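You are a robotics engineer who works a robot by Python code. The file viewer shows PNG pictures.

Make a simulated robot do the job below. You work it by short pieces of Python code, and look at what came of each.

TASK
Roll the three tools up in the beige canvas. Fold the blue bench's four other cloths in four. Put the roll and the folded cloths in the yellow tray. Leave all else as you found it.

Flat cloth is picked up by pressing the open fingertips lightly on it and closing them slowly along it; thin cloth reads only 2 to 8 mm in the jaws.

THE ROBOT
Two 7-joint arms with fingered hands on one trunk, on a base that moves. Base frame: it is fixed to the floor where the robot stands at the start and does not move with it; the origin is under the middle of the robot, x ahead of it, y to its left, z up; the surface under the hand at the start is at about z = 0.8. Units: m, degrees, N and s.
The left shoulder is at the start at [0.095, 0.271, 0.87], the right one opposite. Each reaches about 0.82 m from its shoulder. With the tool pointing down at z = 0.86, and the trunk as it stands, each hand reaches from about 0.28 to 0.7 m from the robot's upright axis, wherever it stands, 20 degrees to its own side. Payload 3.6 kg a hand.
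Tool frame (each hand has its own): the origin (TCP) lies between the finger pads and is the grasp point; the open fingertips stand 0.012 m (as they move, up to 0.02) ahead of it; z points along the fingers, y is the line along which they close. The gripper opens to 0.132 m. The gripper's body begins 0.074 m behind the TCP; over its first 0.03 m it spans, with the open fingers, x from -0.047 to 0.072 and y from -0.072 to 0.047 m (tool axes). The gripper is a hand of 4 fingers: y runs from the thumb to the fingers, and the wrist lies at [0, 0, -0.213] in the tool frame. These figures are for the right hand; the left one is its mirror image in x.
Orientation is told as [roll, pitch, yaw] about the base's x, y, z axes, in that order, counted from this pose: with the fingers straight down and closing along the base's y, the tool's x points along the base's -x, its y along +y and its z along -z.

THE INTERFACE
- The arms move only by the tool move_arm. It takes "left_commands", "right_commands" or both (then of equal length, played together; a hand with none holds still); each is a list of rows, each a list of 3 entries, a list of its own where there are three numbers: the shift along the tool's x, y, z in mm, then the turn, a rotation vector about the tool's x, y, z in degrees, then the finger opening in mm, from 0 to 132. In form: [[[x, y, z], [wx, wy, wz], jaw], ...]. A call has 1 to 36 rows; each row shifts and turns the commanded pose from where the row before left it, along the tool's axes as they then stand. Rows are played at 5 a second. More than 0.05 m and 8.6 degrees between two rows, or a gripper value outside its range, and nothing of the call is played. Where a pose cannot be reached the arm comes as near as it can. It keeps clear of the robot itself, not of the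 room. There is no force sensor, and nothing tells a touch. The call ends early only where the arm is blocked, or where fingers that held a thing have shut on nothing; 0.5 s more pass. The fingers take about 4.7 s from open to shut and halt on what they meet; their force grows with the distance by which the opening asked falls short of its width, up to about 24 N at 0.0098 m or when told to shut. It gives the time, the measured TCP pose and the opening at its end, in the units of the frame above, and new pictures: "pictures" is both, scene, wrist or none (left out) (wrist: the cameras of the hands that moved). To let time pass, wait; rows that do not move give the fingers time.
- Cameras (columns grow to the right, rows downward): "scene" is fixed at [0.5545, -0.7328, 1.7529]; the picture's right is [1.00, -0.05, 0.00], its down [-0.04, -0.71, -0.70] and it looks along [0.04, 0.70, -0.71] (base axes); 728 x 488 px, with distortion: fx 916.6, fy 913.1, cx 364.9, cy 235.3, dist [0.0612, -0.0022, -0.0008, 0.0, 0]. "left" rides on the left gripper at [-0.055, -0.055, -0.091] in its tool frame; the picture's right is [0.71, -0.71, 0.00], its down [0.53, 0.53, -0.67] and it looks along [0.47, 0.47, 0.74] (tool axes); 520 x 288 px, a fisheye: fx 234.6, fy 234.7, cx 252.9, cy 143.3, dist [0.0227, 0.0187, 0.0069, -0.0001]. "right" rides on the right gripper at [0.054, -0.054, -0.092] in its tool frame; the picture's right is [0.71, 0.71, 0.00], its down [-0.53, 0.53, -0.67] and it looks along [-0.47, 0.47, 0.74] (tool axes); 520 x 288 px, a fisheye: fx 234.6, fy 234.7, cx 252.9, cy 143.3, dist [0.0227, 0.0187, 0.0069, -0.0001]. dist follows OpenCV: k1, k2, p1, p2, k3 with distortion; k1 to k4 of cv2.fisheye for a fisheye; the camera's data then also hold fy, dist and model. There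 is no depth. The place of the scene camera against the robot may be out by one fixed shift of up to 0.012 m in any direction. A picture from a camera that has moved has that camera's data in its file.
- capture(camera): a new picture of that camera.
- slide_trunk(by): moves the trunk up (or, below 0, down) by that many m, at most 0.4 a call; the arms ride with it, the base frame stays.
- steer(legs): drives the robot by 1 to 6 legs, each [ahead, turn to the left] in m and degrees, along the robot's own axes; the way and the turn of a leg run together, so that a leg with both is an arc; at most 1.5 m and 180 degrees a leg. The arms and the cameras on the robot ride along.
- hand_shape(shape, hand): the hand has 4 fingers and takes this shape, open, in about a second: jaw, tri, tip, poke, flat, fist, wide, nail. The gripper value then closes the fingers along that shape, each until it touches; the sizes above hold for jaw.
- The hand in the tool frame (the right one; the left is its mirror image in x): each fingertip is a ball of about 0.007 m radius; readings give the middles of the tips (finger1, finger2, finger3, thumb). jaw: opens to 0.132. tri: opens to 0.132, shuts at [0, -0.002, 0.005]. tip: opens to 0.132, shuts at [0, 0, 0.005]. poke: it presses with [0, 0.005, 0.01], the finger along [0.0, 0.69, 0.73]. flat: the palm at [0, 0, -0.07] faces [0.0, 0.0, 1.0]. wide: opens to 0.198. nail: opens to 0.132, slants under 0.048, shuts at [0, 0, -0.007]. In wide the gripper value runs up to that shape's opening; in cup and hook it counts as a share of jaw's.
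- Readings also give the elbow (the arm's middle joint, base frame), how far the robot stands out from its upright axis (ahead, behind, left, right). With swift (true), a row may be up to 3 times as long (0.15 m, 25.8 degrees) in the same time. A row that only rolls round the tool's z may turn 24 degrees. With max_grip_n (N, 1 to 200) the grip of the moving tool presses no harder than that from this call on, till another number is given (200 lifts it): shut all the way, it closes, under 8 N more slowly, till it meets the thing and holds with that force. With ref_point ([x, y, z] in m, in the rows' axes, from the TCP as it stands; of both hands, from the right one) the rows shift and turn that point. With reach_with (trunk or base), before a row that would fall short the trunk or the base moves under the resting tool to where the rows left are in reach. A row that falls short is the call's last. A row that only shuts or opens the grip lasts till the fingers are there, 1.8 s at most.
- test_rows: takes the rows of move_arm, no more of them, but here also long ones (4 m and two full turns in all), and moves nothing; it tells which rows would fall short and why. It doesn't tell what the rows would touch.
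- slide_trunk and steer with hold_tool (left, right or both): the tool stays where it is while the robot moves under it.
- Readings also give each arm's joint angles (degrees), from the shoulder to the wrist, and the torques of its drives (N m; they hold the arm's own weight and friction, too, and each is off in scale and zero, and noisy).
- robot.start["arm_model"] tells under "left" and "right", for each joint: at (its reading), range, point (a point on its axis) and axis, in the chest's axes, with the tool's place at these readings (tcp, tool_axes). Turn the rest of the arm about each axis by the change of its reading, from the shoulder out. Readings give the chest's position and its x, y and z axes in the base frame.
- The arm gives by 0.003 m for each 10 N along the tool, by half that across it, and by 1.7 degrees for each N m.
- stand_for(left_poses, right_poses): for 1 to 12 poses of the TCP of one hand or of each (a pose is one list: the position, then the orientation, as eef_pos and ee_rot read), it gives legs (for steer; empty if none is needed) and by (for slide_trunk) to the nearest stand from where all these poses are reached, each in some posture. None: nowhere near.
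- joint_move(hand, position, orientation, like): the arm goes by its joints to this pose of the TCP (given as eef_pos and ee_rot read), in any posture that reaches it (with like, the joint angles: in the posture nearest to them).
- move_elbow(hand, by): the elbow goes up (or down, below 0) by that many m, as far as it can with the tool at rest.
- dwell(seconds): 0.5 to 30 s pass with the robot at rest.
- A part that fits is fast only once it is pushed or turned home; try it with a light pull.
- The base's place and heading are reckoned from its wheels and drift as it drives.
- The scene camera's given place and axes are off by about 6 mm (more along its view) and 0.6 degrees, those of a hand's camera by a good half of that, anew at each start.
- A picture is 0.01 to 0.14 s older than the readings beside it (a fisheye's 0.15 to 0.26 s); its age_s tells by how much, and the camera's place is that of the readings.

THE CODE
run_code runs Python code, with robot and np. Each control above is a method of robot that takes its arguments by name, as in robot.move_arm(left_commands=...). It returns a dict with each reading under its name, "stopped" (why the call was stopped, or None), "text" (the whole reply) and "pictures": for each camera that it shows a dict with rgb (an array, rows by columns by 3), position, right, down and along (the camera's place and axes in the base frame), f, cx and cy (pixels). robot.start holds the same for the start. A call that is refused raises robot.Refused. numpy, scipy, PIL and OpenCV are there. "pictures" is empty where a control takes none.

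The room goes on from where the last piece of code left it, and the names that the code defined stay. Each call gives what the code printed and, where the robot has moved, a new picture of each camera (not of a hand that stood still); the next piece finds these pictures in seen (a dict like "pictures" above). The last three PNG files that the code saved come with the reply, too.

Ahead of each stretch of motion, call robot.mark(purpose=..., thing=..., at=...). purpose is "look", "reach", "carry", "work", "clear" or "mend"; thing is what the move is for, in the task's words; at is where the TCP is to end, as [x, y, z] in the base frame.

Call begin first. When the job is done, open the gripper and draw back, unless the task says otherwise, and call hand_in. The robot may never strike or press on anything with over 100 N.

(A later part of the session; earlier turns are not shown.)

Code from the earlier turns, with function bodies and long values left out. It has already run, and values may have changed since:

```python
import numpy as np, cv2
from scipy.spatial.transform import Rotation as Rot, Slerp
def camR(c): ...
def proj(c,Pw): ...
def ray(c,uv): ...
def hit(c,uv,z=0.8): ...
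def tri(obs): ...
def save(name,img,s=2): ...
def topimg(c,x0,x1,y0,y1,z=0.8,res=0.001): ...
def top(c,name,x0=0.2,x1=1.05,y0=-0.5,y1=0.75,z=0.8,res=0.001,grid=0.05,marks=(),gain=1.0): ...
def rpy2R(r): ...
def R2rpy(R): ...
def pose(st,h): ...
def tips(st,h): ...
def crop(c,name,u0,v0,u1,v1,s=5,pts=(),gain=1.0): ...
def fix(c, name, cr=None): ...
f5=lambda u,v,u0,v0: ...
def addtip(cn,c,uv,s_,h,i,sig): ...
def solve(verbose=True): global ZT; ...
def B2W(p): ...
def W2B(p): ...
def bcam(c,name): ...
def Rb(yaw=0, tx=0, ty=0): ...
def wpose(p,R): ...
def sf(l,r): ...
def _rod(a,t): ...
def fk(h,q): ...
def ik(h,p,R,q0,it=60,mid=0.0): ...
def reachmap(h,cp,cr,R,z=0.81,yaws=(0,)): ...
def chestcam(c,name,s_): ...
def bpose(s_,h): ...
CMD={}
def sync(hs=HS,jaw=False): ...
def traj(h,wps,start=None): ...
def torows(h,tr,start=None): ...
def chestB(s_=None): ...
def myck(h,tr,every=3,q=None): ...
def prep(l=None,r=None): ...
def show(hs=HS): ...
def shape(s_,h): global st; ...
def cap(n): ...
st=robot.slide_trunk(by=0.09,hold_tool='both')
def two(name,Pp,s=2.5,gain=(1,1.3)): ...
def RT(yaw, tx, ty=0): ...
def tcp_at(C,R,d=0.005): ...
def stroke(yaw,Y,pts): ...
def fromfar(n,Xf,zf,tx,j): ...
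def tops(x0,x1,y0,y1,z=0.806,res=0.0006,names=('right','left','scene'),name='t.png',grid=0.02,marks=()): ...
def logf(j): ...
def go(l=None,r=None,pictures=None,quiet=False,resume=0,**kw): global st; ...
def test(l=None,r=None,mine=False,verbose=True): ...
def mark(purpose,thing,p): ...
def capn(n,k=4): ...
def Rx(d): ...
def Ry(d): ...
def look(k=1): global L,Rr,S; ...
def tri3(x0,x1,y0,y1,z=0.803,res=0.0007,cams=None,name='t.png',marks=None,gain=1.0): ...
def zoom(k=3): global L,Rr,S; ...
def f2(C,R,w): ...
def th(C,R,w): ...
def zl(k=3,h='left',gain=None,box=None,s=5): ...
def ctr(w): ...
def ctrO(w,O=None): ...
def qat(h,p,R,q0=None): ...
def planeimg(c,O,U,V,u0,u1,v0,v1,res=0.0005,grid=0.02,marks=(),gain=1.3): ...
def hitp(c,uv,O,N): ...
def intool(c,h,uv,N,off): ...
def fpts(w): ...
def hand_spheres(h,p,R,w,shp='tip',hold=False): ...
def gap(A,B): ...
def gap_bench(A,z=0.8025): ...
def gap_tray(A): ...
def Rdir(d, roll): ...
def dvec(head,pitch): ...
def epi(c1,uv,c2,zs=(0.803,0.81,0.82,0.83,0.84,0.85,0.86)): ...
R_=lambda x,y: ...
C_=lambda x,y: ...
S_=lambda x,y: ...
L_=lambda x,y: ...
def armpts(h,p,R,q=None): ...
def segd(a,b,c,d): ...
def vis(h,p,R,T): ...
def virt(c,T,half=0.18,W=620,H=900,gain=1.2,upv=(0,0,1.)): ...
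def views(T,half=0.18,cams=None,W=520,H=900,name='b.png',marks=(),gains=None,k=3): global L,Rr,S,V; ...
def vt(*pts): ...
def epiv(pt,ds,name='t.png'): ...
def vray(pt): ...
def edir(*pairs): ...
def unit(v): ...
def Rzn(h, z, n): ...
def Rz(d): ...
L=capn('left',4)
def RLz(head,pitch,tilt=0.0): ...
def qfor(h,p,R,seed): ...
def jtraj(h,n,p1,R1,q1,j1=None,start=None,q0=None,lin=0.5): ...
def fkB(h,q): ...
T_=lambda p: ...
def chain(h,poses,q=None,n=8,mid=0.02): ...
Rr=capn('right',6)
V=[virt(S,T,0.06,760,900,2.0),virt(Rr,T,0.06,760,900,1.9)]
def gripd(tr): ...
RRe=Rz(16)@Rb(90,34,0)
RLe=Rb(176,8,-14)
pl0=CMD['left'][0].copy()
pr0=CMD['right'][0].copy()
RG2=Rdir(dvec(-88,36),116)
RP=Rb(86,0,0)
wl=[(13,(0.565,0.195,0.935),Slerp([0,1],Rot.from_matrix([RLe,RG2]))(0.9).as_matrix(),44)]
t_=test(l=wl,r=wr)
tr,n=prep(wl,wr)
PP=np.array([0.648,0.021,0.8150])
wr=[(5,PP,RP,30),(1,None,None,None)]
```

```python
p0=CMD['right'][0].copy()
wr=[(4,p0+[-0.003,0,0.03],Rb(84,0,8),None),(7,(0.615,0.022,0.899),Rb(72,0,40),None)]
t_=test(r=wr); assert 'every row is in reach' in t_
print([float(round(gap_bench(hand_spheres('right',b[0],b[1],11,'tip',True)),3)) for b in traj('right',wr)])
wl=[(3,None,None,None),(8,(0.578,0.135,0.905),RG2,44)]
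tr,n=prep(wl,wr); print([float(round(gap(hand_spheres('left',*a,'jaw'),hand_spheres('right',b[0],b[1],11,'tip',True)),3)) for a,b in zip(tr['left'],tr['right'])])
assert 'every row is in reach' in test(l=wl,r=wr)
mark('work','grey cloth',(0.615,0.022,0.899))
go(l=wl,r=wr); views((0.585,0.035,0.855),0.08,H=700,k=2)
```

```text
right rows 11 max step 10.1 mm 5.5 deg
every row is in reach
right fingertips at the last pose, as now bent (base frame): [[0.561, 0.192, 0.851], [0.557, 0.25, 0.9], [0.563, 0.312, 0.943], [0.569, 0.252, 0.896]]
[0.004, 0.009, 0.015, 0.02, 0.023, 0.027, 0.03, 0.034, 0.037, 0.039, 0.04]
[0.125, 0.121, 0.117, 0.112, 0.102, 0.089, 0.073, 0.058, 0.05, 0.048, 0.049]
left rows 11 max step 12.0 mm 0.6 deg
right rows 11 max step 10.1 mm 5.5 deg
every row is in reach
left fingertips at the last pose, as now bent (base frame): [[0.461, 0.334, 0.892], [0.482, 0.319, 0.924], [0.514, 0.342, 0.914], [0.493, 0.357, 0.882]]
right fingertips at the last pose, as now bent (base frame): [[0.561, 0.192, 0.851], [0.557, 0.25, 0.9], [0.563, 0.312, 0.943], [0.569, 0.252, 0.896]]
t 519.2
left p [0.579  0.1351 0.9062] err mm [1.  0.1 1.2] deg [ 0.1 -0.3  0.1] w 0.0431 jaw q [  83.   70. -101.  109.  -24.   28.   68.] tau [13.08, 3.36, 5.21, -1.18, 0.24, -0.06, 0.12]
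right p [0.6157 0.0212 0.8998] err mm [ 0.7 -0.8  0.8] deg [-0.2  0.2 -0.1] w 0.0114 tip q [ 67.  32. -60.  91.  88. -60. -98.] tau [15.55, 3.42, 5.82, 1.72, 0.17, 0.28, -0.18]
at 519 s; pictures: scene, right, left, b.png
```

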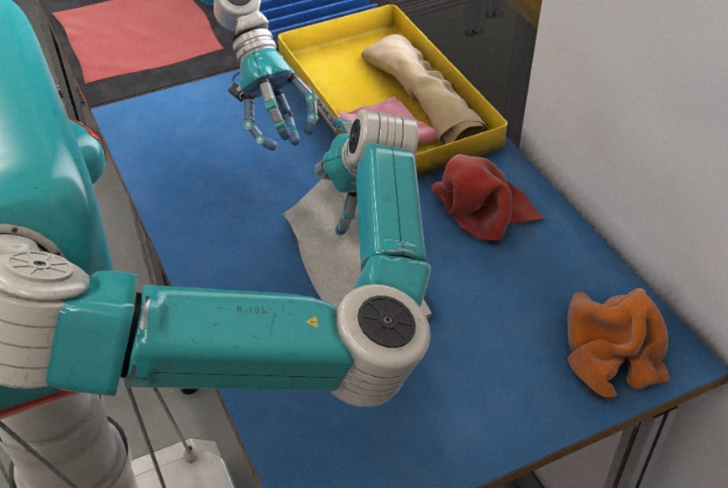

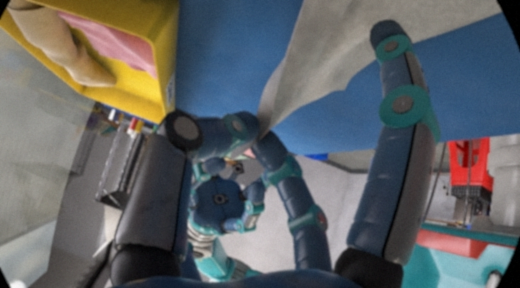

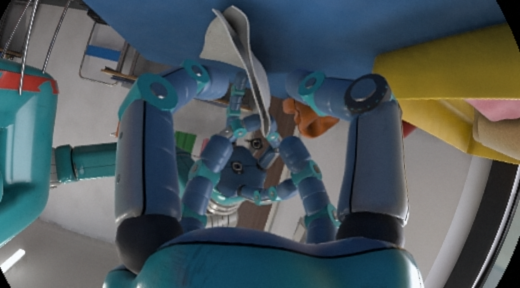

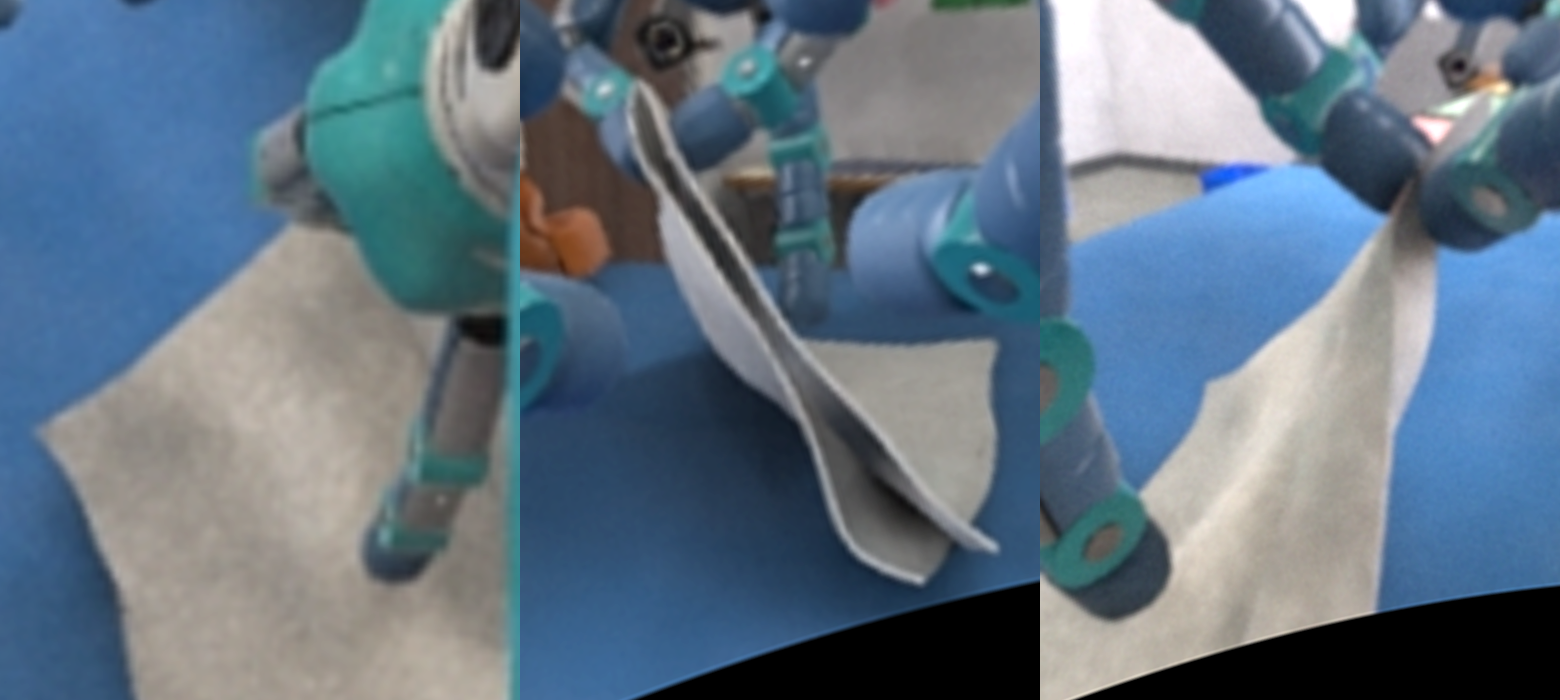

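```python
print('top corner',vt((37,432),(997,550)),vt((997,550),(1207,383)),vt((37,432),(997,550),(1207,383)))
print('bight end',vt((637,83),(1490,97)))
for a in ((700,190),(745,265),(790,335),(850,400),(920,490)):
    bs=[np.array(p)*(1-t)+np.array(q)*t for p,q in (((37,432),(130,368)),((130,368),(295,220))) for t in np.linspace(0,1,20)]
    br=[np.array(p)*(1-t)+np.array(q)*t for p,q in (((1207,383),(1250,357)),((1250,357),(1330,292)),((1330,292),(1395,205))) for t in np.linspace(0,1,20)]
    b1=min(bs,key=lambda b:vt(a,tuple(b))[1][0]); b2=min(br,key=lambda b:vt(a,tuple(b))[1][0]); print(a,vt(a,tuple(b1)),vt(a,tuple(b2)))
print('bottom corner',hit(V[1],(922-520,582),0.804))
```

```text
top corner (array([0.5376, 0.0611, 0.8215]), array([0.0016, 0.0016])) (array([0.537 , 0.062 , 0.8209]), array([0.001, 0.001])) (array([0.5379, 0.0613, 0.8212]), array([0.0014, 0.0018, 0.0006]))
bight end (array([ 0.6321, -0.0129,  0.9163]), array([0.0004, 0.0004]))
(700, 190) (array([0.5984, 0.0404, 0.8894]), array([0.0038, 0.0038])) (array([0.6085, 0.0132, 0.8895]), array([0., 0.]))
(745, 265) (array([0.5911, 0.0461, 0.8761]), array([0.0004, 0.0004])) (array([0.5949, 0.0255, 0.873 ]), array([0., 0.]))
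(790, 335) (array([0.5803, 0.0504, 0.8619]), array([0., 0.])) (array([0.5816, 0.0418, 0.8601]), array([0.0001, 0.0001]))
(850, 400) (array([0.5677, 0.0528, 0.8492]), array([0.0006, 0.0006])) (array([0.5679, 0.0446, 0.8466]), array([0., 0.]))
(920, 490) (array([0.5518, 0.0581, 0.8319]), array([0.0001, 0.0001])) (array([0.5519, 0.0581, 0.832 ]), array([0.0001, 0.0001]))
bottom corner [0.551  0.0429 0.804 ]
at 519 s; pictures: none, as the robot has not moved
```

```python
RG3=Rdir(dvec(-87,34),127); z3=RG3[:,2]; G=np.array([0.583,0.028,0.854]); PG=G-0.003*z3-[0.001,0,0.0012]
wl=[(5,PG-0.045*z3,RG3,44),(5,PG,RG3,40)]
t_=test(l=wl); assert 'every row is in reach' in t_
HR=hand_spheres('right',*bpose(st,'right'),11,'tip',True)
print([float(round(gap(hand_spheres('left',*a,'jaw'),HR),3)) for a in traj('left',wl)],gap_bench(hand_spheres('left',PG,RG3,40,'jaw')))
```

```text
left rows 10 max step 17.0 mm 2.5 deg
every row is in reach
left fingertips at the last pose, as now bent (base frame): [[0.506, 0.241, 0.838], [0.52, 0.223, 0.872], [0.555, 0.244, 0.868], [0.541, 0.262, 0.834]]
[0.044, 0.033, 0.02, 0.009, 0.007, 0.01, 0.007, 0.005, 0.004, 0.003] 0.019320583033038186
at 519 s; pictures: scene
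```

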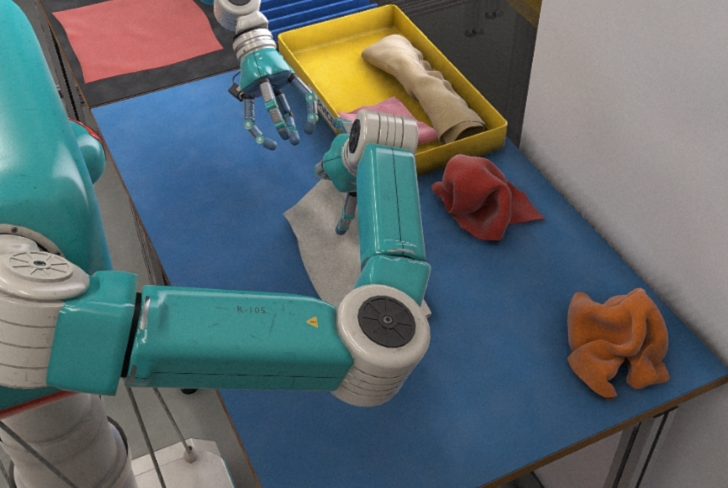

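```python
res=[]
for head in (-92,-86,-80,-74):
  for pit in (24,28,32,36):
    for roll in (116,124,132):
        R=Rdir(dvec(head,pit),roll); z=R[:,2]; p=G-0.003*z-[0.001,0,0.0012]
        g=min(gap(hand_spheres('left',p-t*z,R,40,'jaw'),HR) for t in (0,0.01,0.02,0.03,0.045,0.06)); b=gap_bench(hand_spheres('left',p,R,40,'jaw'))
        res.append((round(min(g,b),4),head,pit,roll,round(g,4),round(b,4)))
for r in sorted(res,reverse=True)[:14]: print([float(x) for x in r])
```

```text
[0.0152, -74.0, 32.0, 116.0, 0.0152, 0.018]
[0.0139, -80.0, 32.0, 116.0, 0.0139, 0.018]
[0.0123, -74.0, 36.0, 116.0, 0.0123, 0.0228]
[0.0123, -80.0, 36.0, 116.0, 0.0123, 0.0228]
[0.0113, -86.0, 32.0, 116.0, 0.0113, 0.018]
[0.0101, -74.0, 32.0, 124.0, 0.0101, 0.0155]
[0.0093, -74.0, 28.0, 116.0, 0.0165, 0.0093]
[0.0093, -80.0, 28.0, 116.0, 0.0151, 0.0093]
[0.0093, -86.0, 28.0, 116.0, 0.0135, 0.0093]
[0.0093, -92.0, 28.0, 116.0, 0.0098, 0.0093]
[0.0092, -86.0, 36.0, 116.0, 0.0092, 0.0228]
[0.0083, -74.0, 36.0, 124.0, 0.0083, 0.0243]
[0.0083, -80.0, 32.0, 124.0, 0.0083, 0.0155]
[0.0077, -92.0, 32.0, 116.0, 0.0077, 0.018]
at 519 s; pictures: none, as the robot has not moved
```

```python
RG3=Rdir(dvec(-84,32),118); z3=RG3[:,2]; PG=G-0.003*z3-[0.001,0,0.0012]
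wl=[(5,PG-0.045*z3,RG3,44),(5,PG,RG3,40)]
t_=test(l=wl); assert 'every row is in reach' in t_
g_=[float(round(gap(hand_spheres('left',*a,'jaw'),HR),3)) for a in traj('left',wl)]; print(g_); assert min(g_)>0.008
mark('reach','grey cloth',PG)
go(l=wl,max_grip_n=15); views(G,0.07,H=700,k=2,marks=[G])
```

```text
left rows 10 max step 16.9 mm 1.2 deg
every row is in reach
left fingertips at the last pose, as now bent (base frame): [[0.505, 0.236, 0.841], [0.525, 0.224, 0.875], [0.557, 0.248, 0.865], [0.536, 0.261, 0.831]]
[0.045, 0.036, 0.026, 0.017, 0.015, 0.016, 0.013, 0.012, 0.012, 0.012]
t 521.8
left p [0.5822 0.0301 0.8558] err mm [ 0.4 -0.4  1.4] deg [-0.1 -0.  -0.3] w 0.0403 jaw q [  78.   52. -100.  104.  -23.   12.   68.] tau [14.32, 3.25, 5.47, -0.41, 0.11, 0.01, 0.11]
at 522 s; pictures: scene, left, b.png
```

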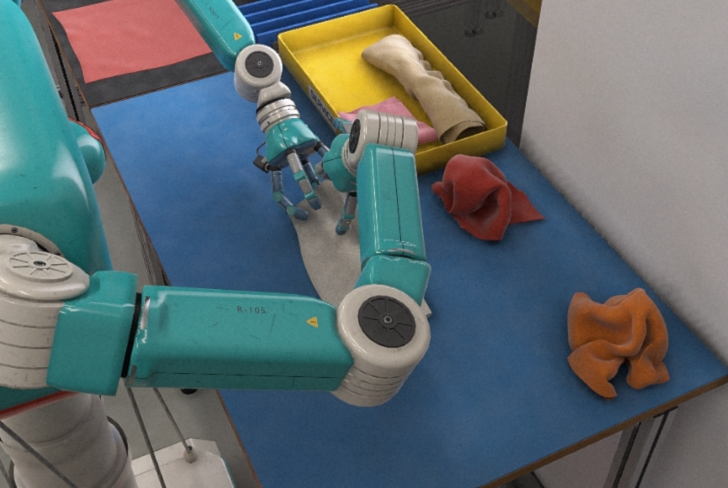

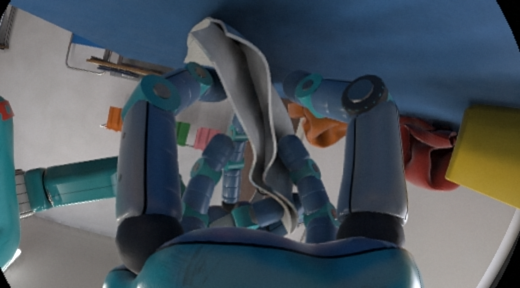

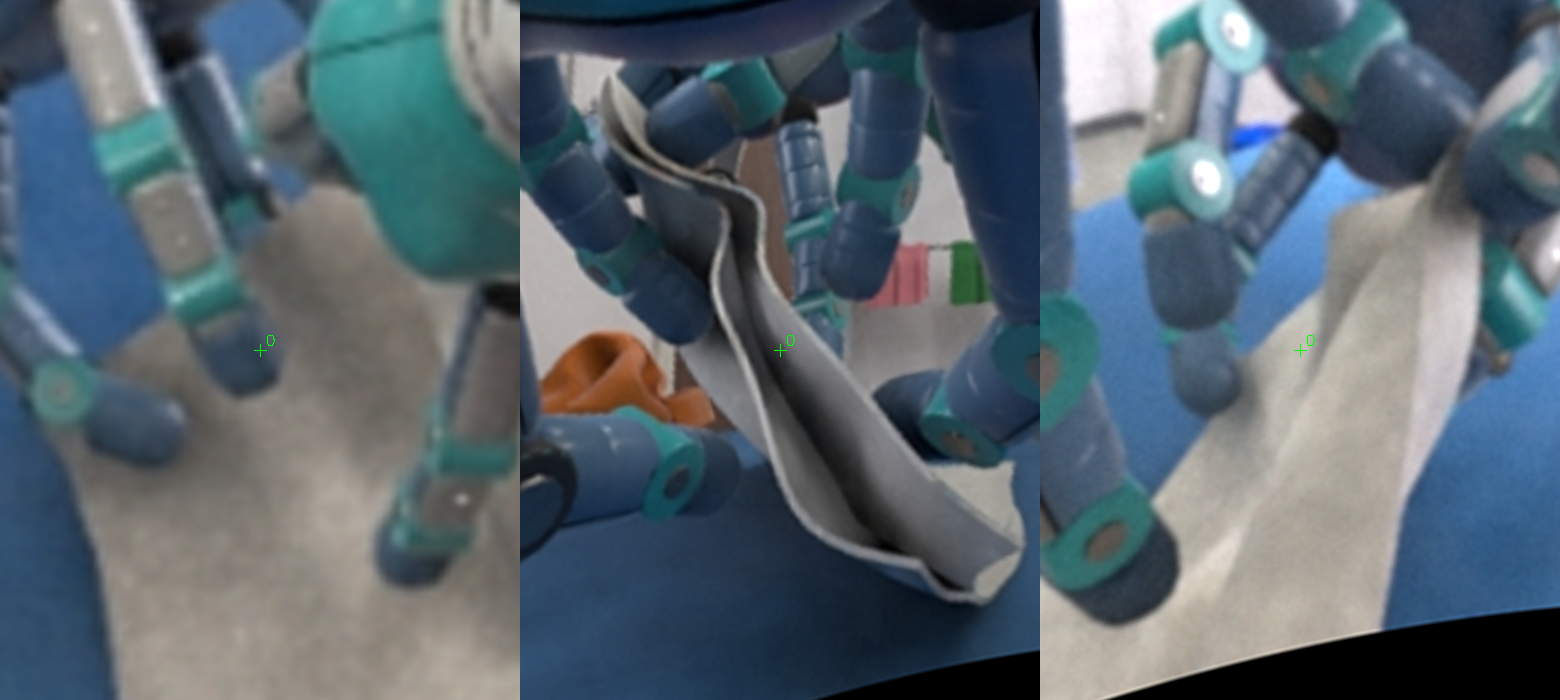

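```python
go(l=[(1,None,None,0)],max_grip_n=15,quiet=True); print(st['left_gripper_width']); go(l=[(1,None,None,0)],max_grip_n=24); views(G,0.07,H=700,k=2)
```

```text
0.0
t 524.9
left p [0.5828 0.0301 0.8562] err mm [ 1.1 -0.5  1.8] deg [-0.1 -0.  -0.2] w 0.0 jaw q [  78.   52. -100.  104.  -23.   12.   68.] tau [13.38, 2.94, 4.87, 0.14, 0.03, 0.19, 0.06]
at 525 s; pictures: scene, left, b.png
```

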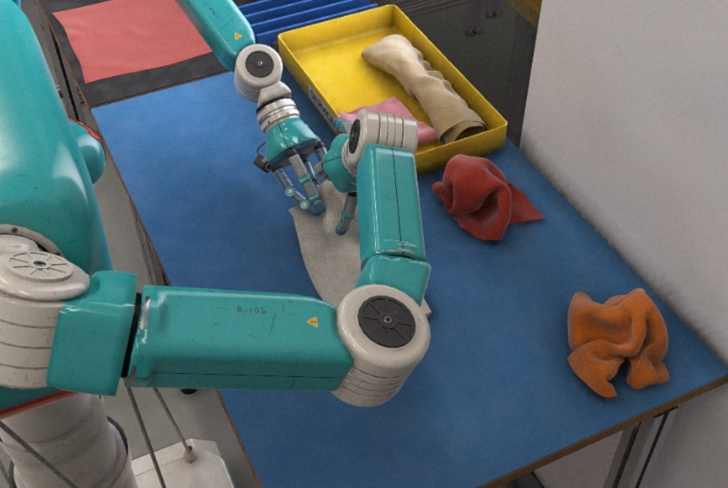

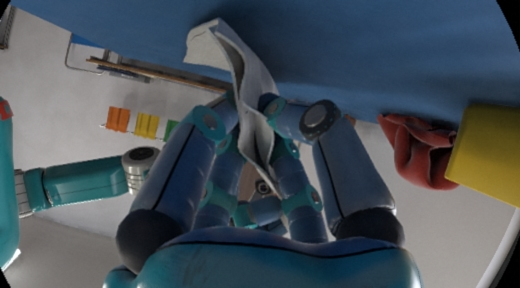

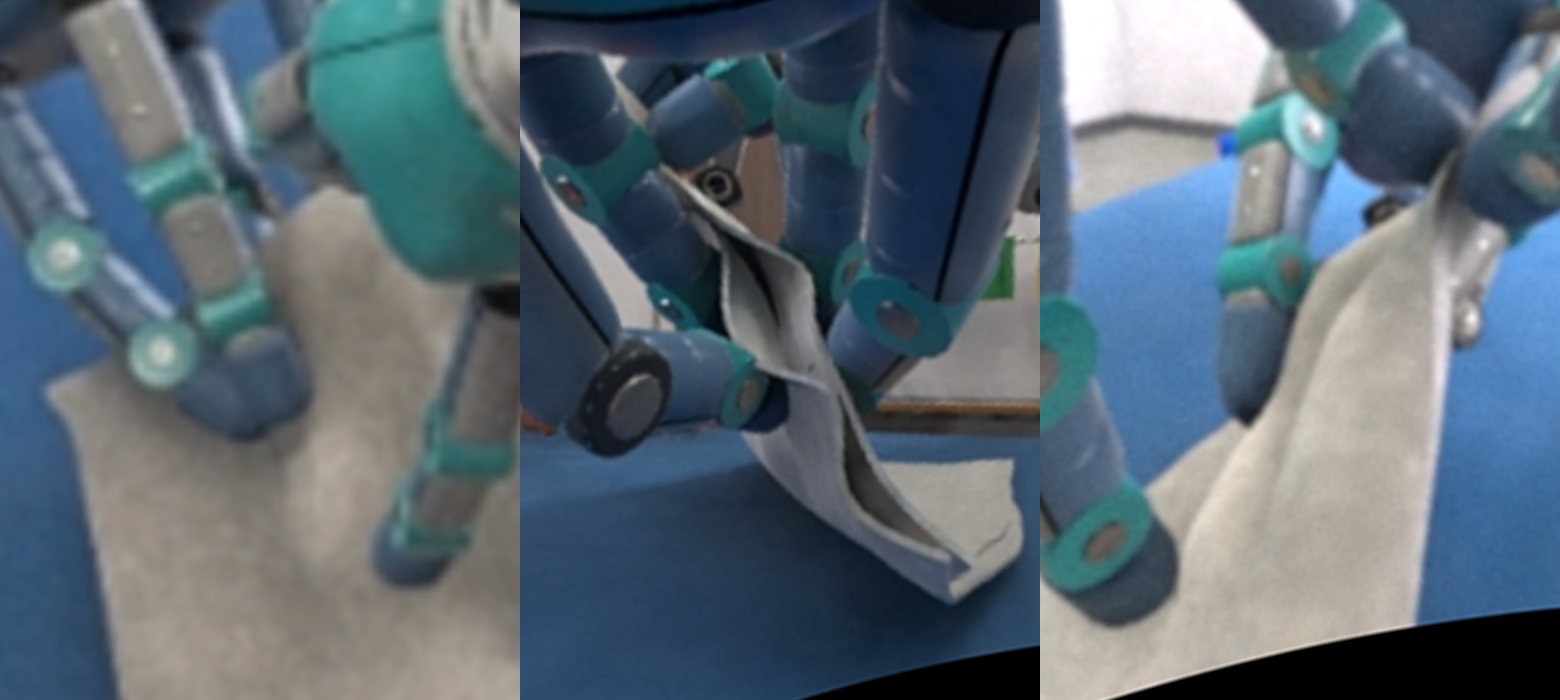

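```python
S=capn('scene',8); crop(S,'b.png',550,275,690,410,9,gain=1.3)
top(S,'t.png',0.72,0.96,-0.46,-0.20,z=0.805,res=0.0003,grid=0.02,gain=1.3); print()
```

```text
at 525 s; pictures: b.png, t.png
```

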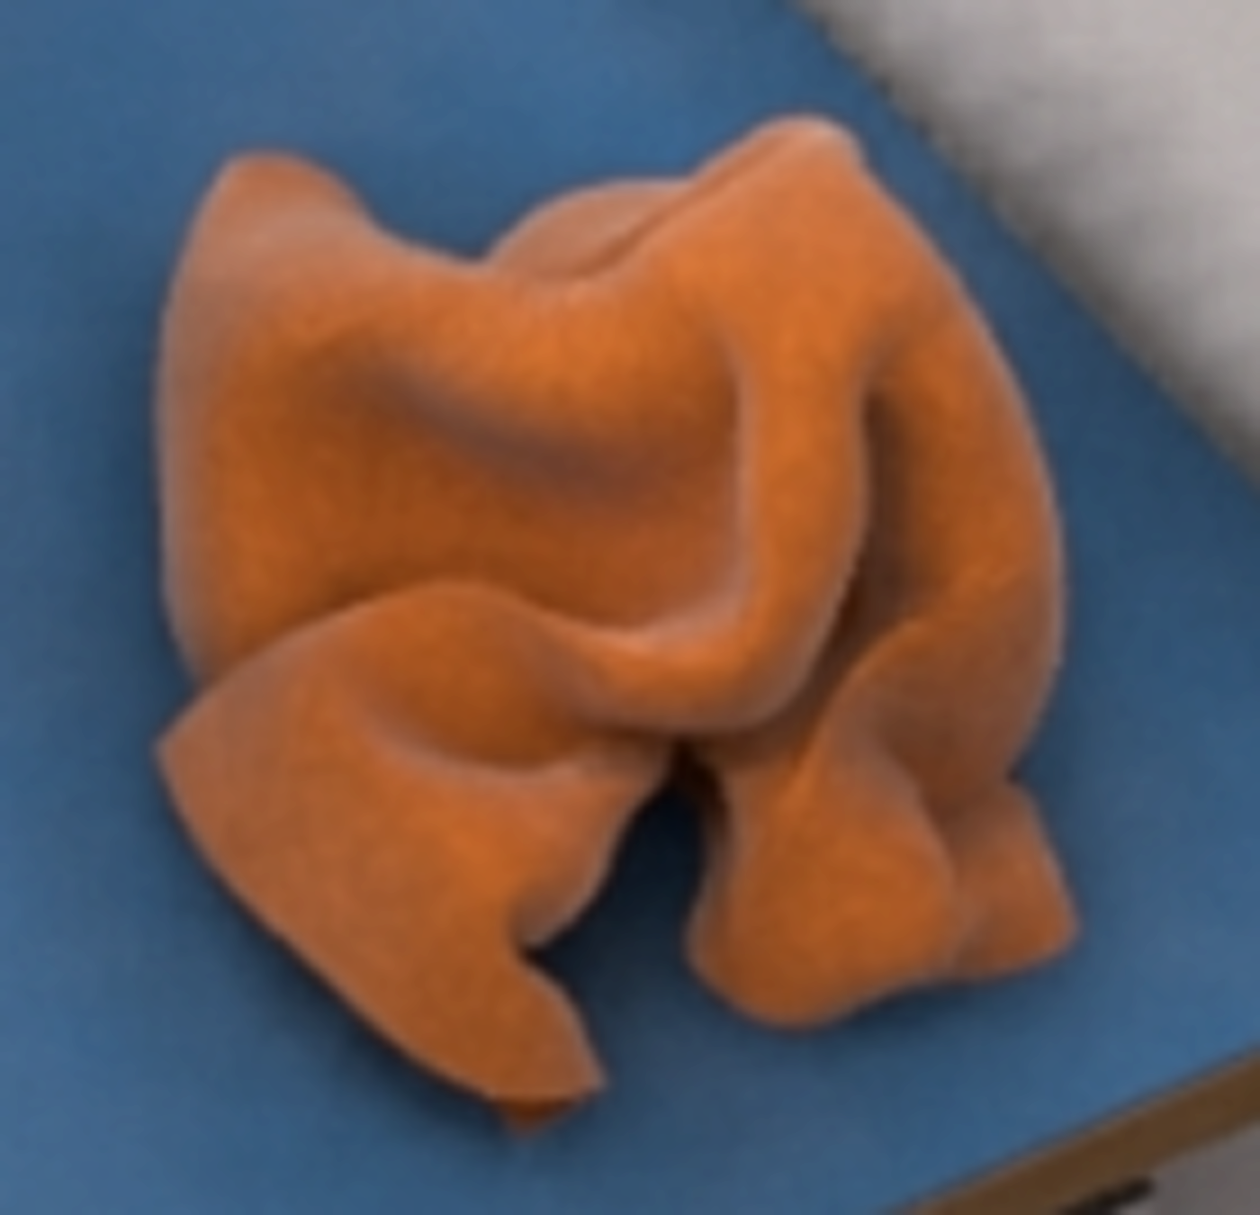

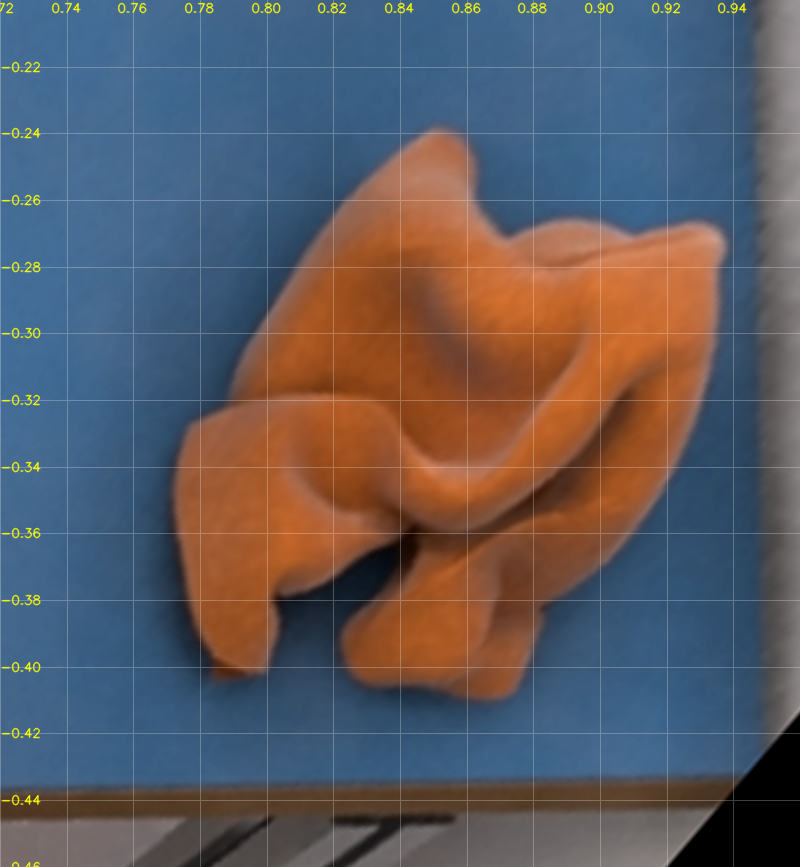

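```python
pr0,Rr0,_=CMD['right']; zr=Rr0[:,2]; pl0=CMD['left'][0].copy()
wr=[(5,pr0,Rr0,30),(4,pr0-0.035*zr+[0.004,0,0.004],Rr0,34),(6,(0.66,-0.13,0.975),Rb(78,4,24),36),(11,(0.752,-0.385,0.935),Rb(88,10,0),40)]
wl=[(10,None,None,None),(6,(0.585,0.04,0.94),Slerp([0,1],Rot.from_matrix([RG3,Rb(130,6,-12)]))(0.45).as_matrix(),None),(10,(0.615,0.075,1.095),Rb(125,6,-8),None)]
t_=test(l=wl,r=wr,mine=True); assert 'every row is in reach' in t_; tr,n=prep(wl,wr)
print([float(round(gap(hand_spheres('left',a[0],a[1],0,'jaw'),hand_spheres('right',*b,'tip')),3)) for a,b in zip(tr['left'],tr['right'])])
print([float(round(gap_bench(hand_spheres('right',*b,'tip')),3)) for b in tr['right']])
```

```text
left rows 26 max step 19.4 mm 4.7 deg
l 0 [0.582 0.031 0.854] [ 78.  52. -99. 104. -23.  11.  68.] elbow [0.46 0.43 1.12] 
l 3 [0.582 0.031 0.854] [ 77.  52. -99. 104. -25.  11.  69.] elbow [0.46 0.43 1.12] 
l 6 [0.582 0.031 0.854] [ 77.  52. -99. 104. -27.  12.  71.] elbow [0.45 0.43 1.11] 
l 9 [0.582 0.031 0.854] [ 77.  52. -98. 104. -28.  12.  72.] elbow [0.45 0.44 1.11] 
l 12 [0.583 0.034 0.886] [  94.   51. -110.  107.  -31.   12.   81.] elbow [0.47 0.41 1.19] 
l 15 [0.585 0.04  0.94 ] [ 113.   49. -118.  109.  -37.   20.   93.] elbow [0.46 0.37 1.28] 
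l 18 [0.592 0.05  0.991] [ 119.   50. -114.  106.  -46.   36.  100.] elbow [0.44 0.37 1.31] 
l 21 [0.604 0.063 1.046] [ 121.   50. -105.  100.  -52.   55.  101.] elbow [0.44 0.36 1.32] 
l 24 [0.613 0.073 1.087] [122.  48. -98.  94. -57.  69.  98.] elbow [0.44 0.35 1.33] 
l 25 [0.615 0.075 1.095] [122.  48. -97.  92. -58.  73.  98.] elbow [0.44 0.35 1.33] 
right rows 26 max step 29.8 mm 3.5 deg
r 0 [0.615 0.022 0.899] [ 67.  32. -60.  91.  88. -59. -98.] elbow [ 0.48 -0.37  1.04] 
r 3 [0.615 0.022 0.899] [ 67.  31. -60.  91.  88. -59. -98.] elbow [ 0.48 -0.37  1.04] 
r 6 [0.616 0.015 0.911] [ 67.  33. -59.  92.  89. -61. -98.] elbow [ 0.48 -0.38  1.05] 
r 9 [ 0.622 -0.013  0.938] [ 69.  37. -56.  94.  92. -65. -99.] elbow [ 0.48 -0.39  1.06] 
r 12 [ 0.643 -0.08   0.967] [  74.   44.  -56.   94.   95.  -73. -105.] elbow [ 0.47 -0.42  1.1 ] 
r 15 [ 0.668 -0.154  0.974] [  76.   51.  -59.   91.   96.  -78. -114.] elbow [ 0.46 -0.45  1.13] 
r 18 [ 0.697 -0.234  0.964] [  77.   56.  -62.   85.   95.  -81. -127.] elbow [ 0.45 -0.47  1.14] 
r 21 [ 0.726 -0.314  0.949] [  78.   59.  -66.   77.   93.  -81. -141.] elbow [ 0.44 -0.48  1.15] 
r 24 [ 0.748 -0.373  0.937] [  78.   60.  -70.   70.   90.  -80. -151.] elbow [ 0.44 -0.48  1.15] 
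r 25 [ 0.752 -0.385  0.935] [  79.   60.  -71.   68.   89.  -79. -152.] elbow [ 0.44 -0.48  1.15] 
every row is in reach
left fingertips at the last pose, as now bent (base frame): [[0.537, 0.303, 1.086], [0.539, 0.292, 1.087], [0.55, 0.295, 1.09], [0.547, 0.305, 1.09]]
right fingertips at the last pose, as now bent (base frame): [[0.868, -0.147, 0.932], [0.837, -0.078, 0.934], [0.816, -0.004, 0.933], [0.848, -0.074, 0.935]]
[0.012, 0.012, 0.012, 0.013, 0.014, 0.015, 0.021, 0.029, 0.038, 0.052, 0.07, 0.09, 0.104, 0.106, 0.11, 0.121, 0.14, 0.165, 0.195, 0.227, 0.261, 0.294, 0.325, 0.352, 0.371, 0.377]
[0.038, 0.038, 0.038, 0.038, 0.038, 0.041, 0.049, 0.059, 0.069, 0.079, 0.092, 0.105, 0.118, 0.128, 0.134, 0.137, 0.138, 0.139, 0.139, 0.138, 0.136, 0.132, 0.127, 0.122, 0.119, 0.116]
at 525 s; pictures: scene
```

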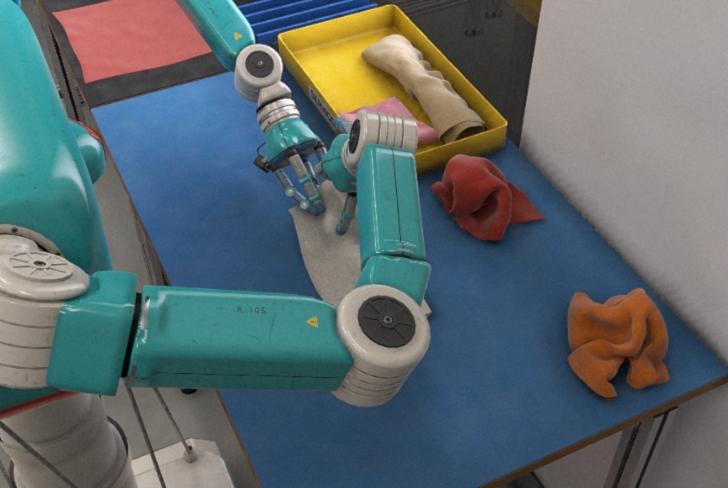

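```python
mark('carry','grey cloth',(0.615,0.075,1.095))
go(l=wl,r=wr); views((0.615,0.075,0.98),0.16,k=2)
```

```text
t 531.4
left p [0.6154 0.0747 1.097 ] err mm [ 0.4 -0.3  2. ] deg [-0.  -0.3  0.1] w 0.0 jaw q [ 142.   40. -127.   92.  -32.   57.   81.] tau [12.8, 3.56, 2.7, -4.57, -0.18, -0.18, 0.07]
right p [ 0.752  -0.3861  0.9362] err mm [ 0.  -1.1  1.2] deg [ 0.1  0.1 -0.1] w 0.0376 tip q [  75.   59.  -64.   68.   84.  -83. -152.] tau [15.19, 7.19, 5.51, 1.14, -0.13, 0.17, -0.09]
at 533 s; pictures: scene, right, left, b.png
```

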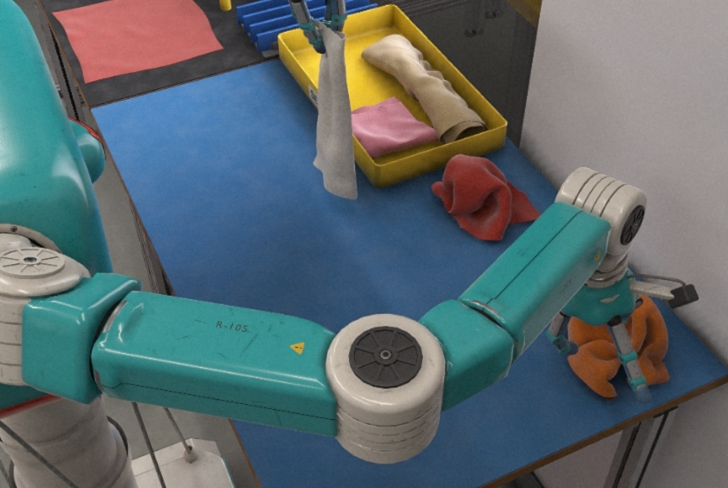

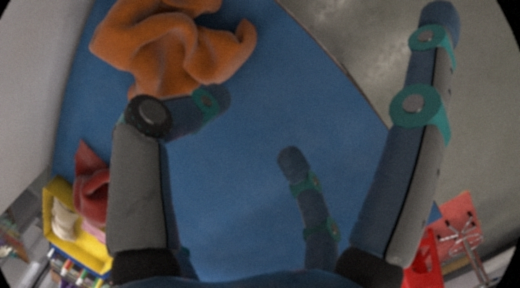

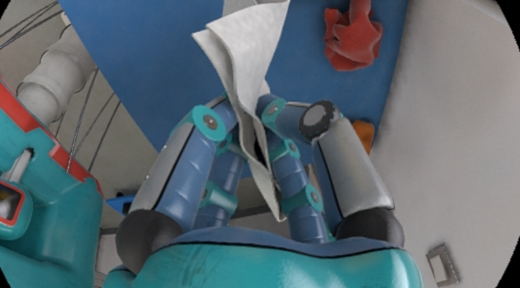

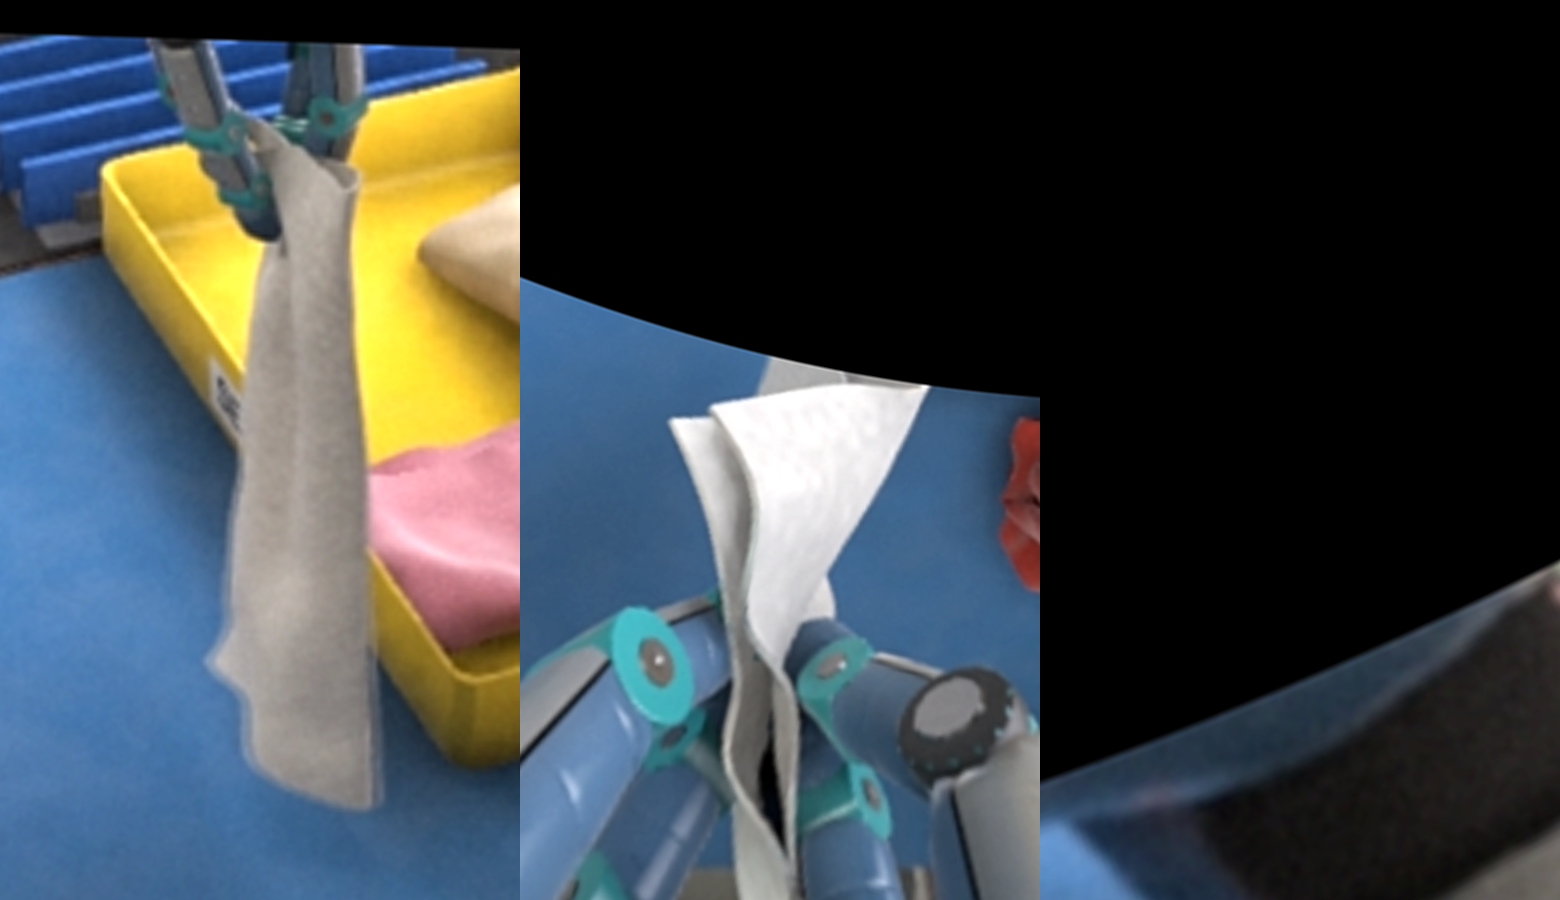

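```python
wl=[(9,(0.695,0.235,1.128),Rb(85,10,-4),None),(10,(0.764,0.385,1.10),Rb(45,12),None)]
t_=test(l=wl,mine=True); assert 'every row is in reach' in t_
mark('carry','grey cloth',(0.764,0.385,1.10))
go(l=wl); views((0.765,0.385,0.90),0.12,k=1)
```

```text
left rows 19 max step 23.7 mm 4.9 deg
l 0 [0.62  0.086 1.098] [ 137.   44. -121.   91.  -39.   61.   81.] elbow [0.4  0.31 1.38] 
l 3 [0.646 0.137 1.111] [ 126.   52. -106.   88.  -54.   73.   70.] elbow [0.42 0.37 1.34] 
l 6 [0.677 0.198 1.124] [119.  57. -98.  82. -61.  81.  49.] elbow [0.42 0.4  1.32] 
l 9 [0.703 0.252 1.127] [115.  60. -94.  76. -66.  84.  28.] elbow [0.42 0.42 1.3 ] 
l 12 [0.728 0.306 1.119] [111.  61. -93.  68. -69.  86.   6.] elbow [0.43 0.43 1.28] 
l 15 [0.75  0.354 1.108] [107.  60. -92.  59. -71.  86. -15.] elbow [0.43 0.43 1.27] 
l 18 [0.764 0.385 1.1  ] [105.  59. -91.  52. -73.  86. -31.] elbow [0.44 0.43 1.26] 
every row is in reach
left fingertips at the last pose, as now bent (base frame): [[0.569, 0.651, 1.094], [0.559, 0.647, 1.091], [0.563, 0.636, 1.093], [0.572, 0.64, 1.097]]
t 537.5
left p [0.7645 0.3846 1.1021] err mm [ 0.5 -0.4  2.1] deg [-0.1 -0.3  0. ] w 0.0 jaw q [ 116.   57. -117.   53.  -54.   78.  -36.] tau [15.36, 0.9, 3.63, -4.11, -0.1, -0.32, 0.0]
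at 539 s; pictures: scene, left, b.png
```

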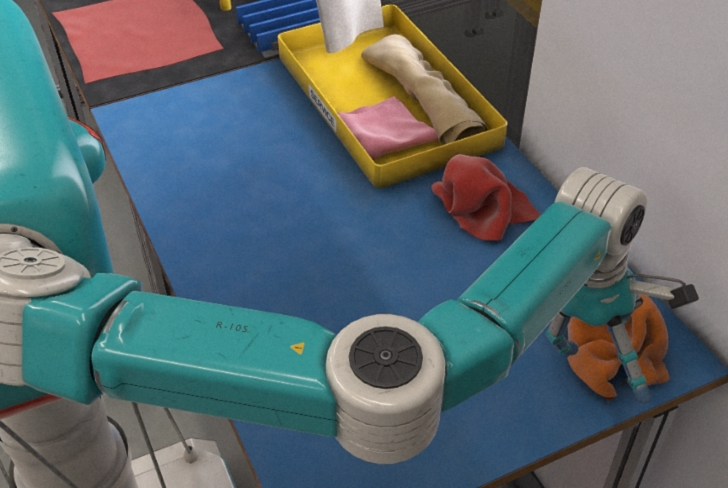

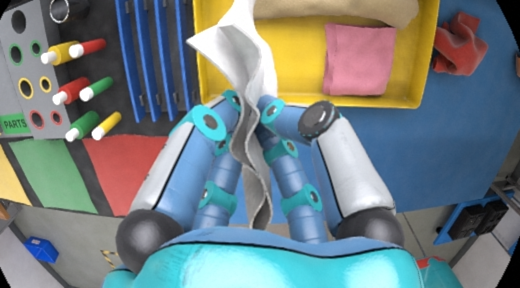

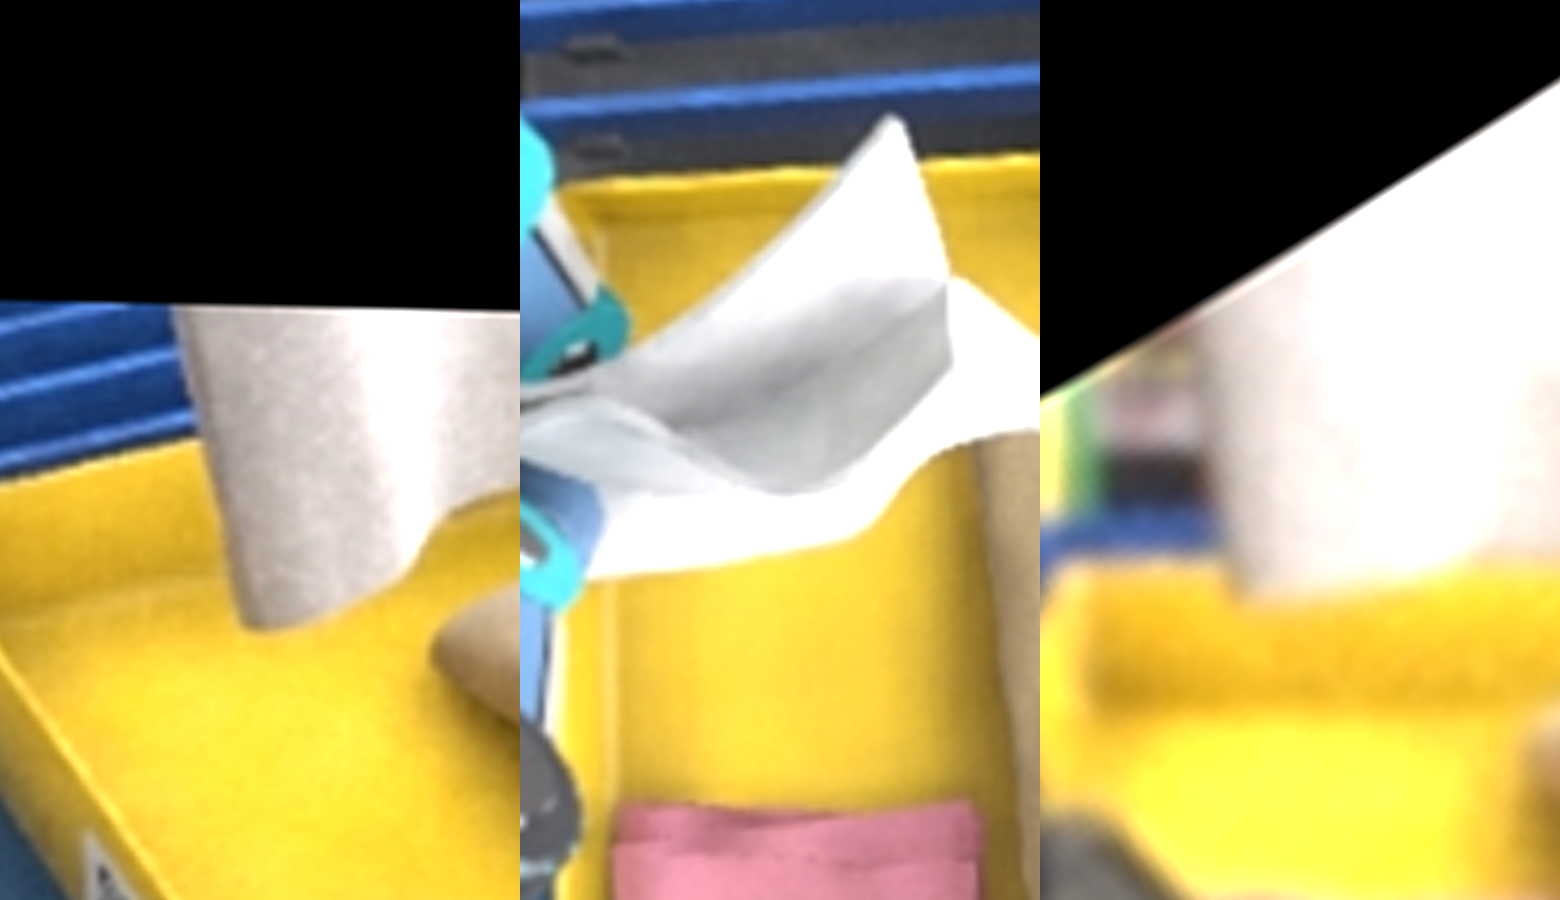

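```python
views((0.765,0.385,0.90),0.12,k=2); tri3(0.66,0.90,0.28,0.48,z=0.858,cams=(S,L),res=0.0004)
```

```text
at 545 s; pictures: b.png, t.png
```

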